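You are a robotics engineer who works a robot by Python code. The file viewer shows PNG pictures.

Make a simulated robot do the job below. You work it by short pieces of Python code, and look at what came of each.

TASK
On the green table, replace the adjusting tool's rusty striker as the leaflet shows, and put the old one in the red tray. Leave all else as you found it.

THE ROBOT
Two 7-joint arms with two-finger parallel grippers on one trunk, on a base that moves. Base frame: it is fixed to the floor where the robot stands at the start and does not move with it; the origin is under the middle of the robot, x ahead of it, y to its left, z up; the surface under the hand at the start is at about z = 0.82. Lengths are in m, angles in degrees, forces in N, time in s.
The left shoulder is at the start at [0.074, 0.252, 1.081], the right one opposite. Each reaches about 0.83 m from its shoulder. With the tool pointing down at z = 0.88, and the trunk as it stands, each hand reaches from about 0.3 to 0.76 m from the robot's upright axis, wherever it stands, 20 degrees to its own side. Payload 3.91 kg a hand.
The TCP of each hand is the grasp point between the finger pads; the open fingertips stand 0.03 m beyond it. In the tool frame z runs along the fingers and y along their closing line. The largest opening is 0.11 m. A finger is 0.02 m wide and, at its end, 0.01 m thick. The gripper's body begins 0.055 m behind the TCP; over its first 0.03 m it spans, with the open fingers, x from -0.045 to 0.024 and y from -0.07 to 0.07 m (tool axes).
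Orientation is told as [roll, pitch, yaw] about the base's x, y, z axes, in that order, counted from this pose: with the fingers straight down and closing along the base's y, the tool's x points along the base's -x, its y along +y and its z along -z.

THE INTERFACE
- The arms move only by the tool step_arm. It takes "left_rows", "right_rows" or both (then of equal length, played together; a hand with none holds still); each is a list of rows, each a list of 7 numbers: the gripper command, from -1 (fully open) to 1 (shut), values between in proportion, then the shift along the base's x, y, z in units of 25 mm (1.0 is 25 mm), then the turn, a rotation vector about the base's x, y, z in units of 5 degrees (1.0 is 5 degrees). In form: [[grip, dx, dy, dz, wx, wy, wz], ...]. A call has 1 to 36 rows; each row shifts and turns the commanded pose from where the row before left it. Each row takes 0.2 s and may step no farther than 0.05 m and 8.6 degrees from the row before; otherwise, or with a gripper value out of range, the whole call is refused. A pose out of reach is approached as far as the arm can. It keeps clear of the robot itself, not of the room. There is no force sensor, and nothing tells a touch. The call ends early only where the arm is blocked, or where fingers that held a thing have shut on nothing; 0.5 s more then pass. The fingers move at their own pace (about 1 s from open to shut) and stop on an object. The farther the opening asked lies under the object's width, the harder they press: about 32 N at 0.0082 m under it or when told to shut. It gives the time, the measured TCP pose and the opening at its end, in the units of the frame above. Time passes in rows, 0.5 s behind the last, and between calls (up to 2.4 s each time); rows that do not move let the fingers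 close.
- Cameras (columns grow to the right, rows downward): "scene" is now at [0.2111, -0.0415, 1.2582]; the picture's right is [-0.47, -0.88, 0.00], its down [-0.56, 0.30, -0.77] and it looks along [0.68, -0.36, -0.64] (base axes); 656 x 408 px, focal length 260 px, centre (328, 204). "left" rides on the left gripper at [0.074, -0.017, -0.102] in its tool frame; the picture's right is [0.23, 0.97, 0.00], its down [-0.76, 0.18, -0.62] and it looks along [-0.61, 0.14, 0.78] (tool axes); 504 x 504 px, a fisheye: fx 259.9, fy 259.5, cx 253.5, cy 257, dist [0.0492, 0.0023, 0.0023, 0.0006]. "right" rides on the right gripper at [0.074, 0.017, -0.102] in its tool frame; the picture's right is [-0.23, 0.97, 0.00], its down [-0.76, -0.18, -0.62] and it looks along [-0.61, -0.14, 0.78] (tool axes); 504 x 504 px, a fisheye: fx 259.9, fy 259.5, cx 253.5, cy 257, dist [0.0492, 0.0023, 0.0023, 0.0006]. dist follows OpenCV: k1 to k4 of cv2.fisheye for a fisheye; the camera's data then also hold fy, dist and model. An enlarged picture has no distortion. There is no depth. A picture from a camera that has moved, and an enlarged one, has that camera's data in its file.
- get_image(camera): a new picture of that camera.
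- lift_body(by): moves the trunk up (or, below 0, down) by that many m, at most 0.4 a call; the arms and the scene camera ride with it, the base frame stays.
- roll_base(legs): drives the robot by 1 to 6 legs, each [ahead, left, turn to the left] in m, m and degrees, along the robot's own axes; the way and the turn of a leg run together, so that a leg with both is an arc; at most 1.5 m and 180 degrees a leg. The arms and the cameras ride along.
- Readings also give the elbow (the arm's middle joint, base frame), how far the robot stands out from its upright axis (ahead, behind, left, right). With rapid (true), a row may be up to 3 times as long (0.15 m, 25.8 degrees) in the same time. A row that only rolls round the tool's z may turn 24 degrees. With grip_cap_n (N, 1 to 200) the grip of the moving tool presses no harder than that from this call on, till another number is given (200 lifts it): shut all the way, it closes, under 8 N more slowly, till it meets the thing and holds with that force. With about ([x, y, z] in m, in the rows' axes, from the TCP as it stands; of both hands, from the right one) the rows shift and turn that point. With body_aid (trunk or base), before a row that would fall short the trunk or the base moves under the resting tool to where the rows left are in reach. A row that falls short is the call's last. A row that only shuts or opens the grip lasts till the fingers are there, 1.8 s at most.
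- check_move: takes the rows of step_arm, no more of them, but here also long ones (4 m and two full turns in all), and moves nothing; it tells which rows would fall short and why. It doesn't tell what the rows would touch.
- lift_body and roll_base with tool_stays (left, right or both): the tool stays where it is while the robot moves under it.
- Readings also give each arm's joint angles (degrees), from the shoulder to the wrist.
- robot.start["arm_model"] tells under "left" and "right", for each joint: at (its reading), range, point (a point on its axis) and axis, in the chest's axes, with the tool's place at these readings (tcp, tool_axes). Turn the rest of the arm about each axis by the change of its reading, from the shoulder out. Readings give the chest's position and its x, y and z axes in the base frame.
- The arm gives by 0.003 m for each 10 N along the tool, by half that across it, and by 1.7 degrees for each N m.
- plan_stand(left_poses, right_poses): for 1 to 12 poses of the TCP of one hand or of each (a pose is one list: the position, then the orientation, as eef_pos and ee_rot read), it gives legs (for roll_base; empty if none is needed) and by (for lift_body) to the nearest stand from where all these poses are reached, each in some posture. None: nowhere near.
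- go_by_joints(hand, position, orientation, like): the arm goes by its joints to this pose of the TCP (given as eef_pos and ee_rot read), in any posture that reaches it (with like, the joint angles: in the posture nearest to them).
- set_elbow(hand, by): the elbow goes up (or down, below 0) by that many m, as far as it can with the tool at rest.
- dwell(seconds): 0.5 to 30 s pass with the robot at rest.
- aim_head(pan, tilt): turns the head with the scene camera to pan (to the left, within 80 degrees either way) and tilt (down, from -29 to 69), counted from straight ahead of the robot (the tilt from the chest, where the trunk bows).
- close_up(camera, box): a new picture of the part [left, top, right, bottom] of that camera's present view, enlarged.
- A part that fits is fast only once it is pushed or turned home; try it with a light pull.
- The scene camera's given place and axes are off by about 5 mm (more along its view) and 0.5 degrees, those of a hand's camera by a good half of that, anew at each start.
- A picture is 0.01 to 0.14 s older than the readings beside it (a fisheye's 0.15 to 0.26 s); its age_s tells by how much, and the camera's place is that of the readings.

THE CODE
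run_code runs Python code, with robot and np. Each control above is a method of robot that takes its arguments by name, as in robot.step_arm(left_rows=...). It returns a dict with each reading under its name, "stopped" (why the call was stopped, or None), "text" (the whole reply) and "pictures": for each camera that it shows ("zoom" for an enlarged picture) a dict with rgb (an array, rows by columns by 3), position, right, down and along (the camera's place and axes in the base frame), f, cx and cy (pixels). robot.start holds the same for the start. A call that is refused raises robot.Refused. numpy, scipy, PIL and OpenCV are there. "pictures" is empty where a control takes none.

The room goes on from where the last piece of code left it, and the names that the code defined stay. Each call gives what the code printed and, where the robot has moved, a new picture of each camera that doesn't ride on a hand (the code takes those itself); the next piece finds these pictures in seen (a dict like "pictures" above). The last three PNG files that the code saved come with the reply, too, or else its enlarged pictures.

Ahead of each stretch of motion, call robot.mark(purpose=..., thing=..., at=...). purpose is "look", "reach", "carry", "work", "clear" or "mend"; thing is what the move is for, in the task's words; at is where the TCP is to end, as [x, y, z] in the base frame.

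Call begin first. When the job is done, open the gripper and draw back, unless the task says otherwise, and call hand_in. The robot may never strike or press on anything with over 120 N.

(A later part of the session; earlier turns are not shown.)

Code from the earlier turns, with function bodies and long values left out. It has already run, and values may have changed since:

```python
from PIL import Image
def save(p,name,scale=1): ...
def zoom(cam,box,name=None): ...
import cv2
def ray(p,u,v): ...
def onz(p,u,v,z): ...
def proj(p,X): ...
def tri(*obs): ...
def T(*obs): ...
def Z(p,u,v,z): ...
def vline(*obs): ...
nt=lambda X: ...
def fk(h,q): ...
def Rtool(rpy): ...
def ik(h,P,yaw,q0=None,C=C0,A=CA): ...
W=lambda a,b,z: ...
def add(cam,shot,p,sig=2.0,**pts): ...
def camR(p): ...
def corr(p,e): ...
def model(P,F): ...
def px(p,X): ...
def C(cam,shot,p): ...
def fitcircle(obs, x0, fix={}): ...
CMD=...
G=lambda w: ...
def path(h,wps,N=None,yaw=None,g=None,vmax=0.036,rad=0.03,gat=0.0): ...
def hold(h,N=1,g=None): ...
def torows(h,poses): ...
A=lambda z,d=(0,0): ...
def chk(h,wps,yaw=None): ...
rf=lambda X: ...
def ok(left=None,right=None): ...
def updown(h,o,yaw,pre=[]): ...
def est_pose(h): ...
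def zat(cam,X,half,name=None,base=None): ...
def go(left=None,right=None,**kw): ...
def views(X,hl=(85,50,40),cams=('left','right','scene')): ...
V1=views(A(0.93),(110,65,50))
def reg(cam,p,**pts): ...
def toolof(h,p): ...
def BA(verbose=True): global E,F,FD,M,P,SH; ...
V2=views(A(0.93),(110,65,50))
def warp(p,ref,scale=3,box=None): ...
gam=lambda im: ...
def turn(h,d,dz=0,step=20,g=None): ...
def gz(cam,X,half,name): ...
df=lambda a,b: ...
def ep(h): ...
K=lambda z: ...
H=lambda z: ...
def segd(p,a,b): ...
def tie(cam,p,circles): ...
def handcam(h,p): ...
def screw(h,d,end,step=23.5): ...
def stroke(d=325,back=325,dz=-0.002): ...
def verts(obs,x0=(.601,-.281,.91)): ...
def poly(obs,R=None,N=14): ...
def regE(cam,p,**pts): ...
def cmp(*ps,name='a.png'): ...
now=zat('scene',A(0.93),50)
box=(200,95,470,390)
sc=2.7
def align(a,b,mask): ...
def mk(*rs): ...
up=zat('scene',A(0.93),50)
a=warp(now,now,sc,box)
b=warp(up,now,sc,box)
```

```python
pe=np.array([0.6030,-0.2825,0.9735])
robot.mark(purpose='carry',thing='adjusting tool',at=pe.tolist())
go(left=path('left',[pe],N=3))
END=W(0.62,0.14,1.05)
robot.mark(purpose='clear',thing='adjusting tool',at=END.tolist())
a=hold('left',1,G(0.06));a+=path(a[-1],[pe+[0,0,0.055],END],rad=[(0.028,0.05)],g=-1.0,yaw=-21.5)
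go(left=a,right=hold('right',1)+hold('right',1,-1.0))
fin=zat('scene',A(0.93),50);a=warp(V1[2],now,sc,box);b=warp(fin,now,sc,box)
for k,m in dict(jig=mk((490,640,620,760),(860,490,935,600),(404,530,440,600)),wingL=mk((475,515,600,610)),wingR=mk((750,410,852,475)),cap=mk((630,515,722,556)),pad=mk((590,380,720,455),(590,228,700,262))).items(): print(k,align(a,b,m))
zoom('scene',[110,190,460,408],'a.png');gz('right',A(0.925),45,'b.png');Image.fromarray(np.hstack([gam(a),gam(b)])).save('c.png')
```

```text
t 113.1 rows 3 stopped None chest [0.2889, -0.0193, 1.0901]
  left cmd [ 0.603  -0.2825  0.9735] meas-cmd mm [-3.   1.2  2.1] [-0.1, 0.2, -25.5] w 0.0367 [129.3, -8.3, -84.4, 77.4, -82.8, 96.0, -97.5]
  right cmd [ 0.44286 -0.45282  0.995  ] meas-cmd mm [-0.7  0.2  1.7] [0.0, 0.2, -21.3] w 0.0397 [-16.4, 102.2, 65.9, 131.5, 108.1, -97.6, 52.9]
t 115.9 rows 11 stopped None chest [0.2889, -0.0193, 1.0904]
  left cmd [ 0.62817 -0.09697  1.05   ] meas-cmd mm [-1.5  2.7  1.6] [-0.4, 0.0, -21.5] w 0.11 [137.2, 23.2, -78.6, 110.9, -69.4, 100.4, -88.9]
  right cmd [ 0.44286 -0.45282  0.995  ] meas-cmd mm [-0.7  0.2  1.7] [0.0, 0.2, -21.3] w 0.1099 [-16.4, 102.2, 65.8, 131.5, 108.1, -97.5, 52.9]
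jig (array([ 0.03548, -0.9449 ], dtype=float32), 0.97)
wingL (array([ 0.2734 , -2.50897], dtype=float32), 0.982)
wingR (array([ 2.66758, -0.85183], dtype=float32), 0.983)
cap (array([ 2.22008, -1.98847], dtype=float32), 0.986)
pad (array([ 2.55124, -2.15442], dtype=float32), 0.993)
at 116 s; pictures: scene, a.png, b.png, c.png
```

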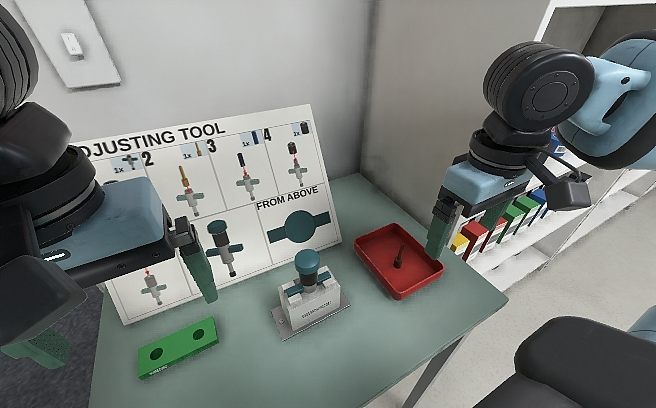

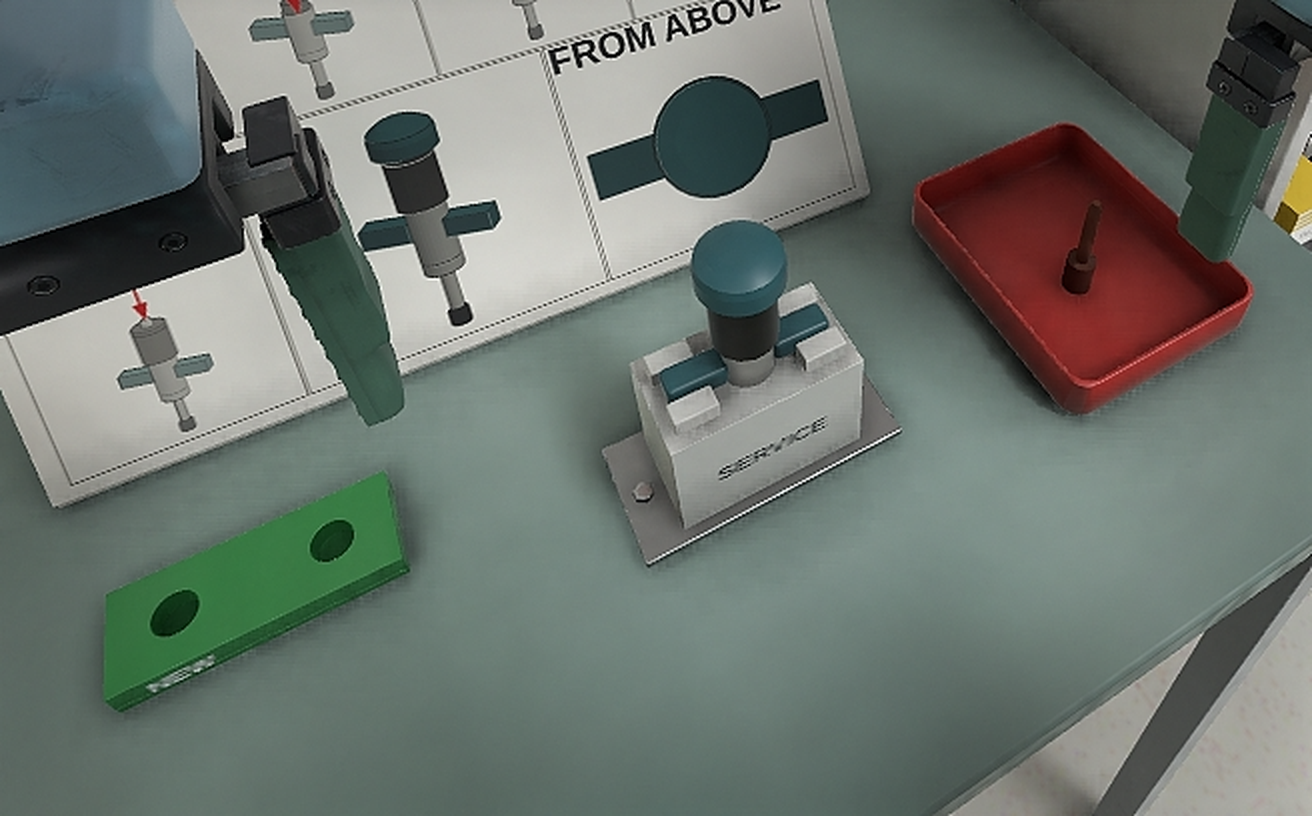

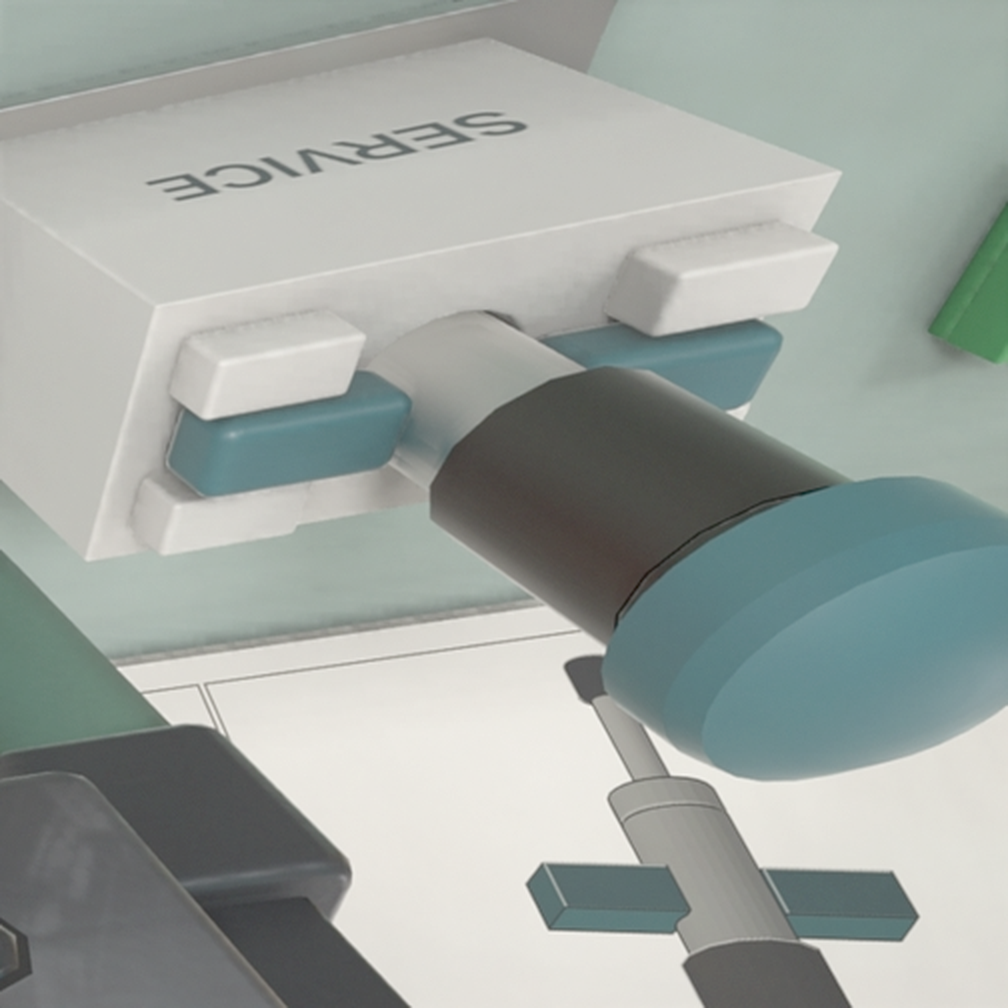

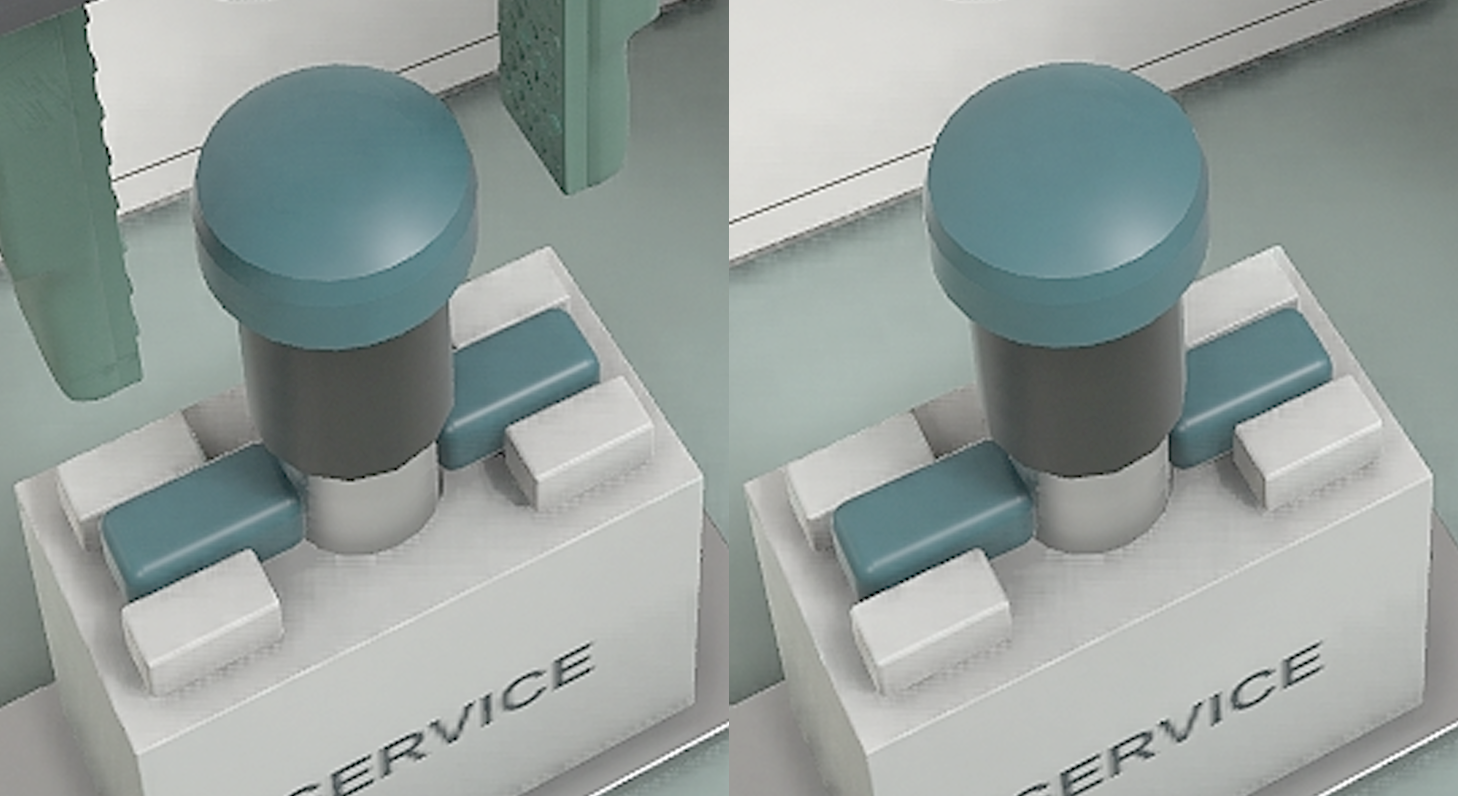

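Request:
hand_in()

```text
Handed in.
```

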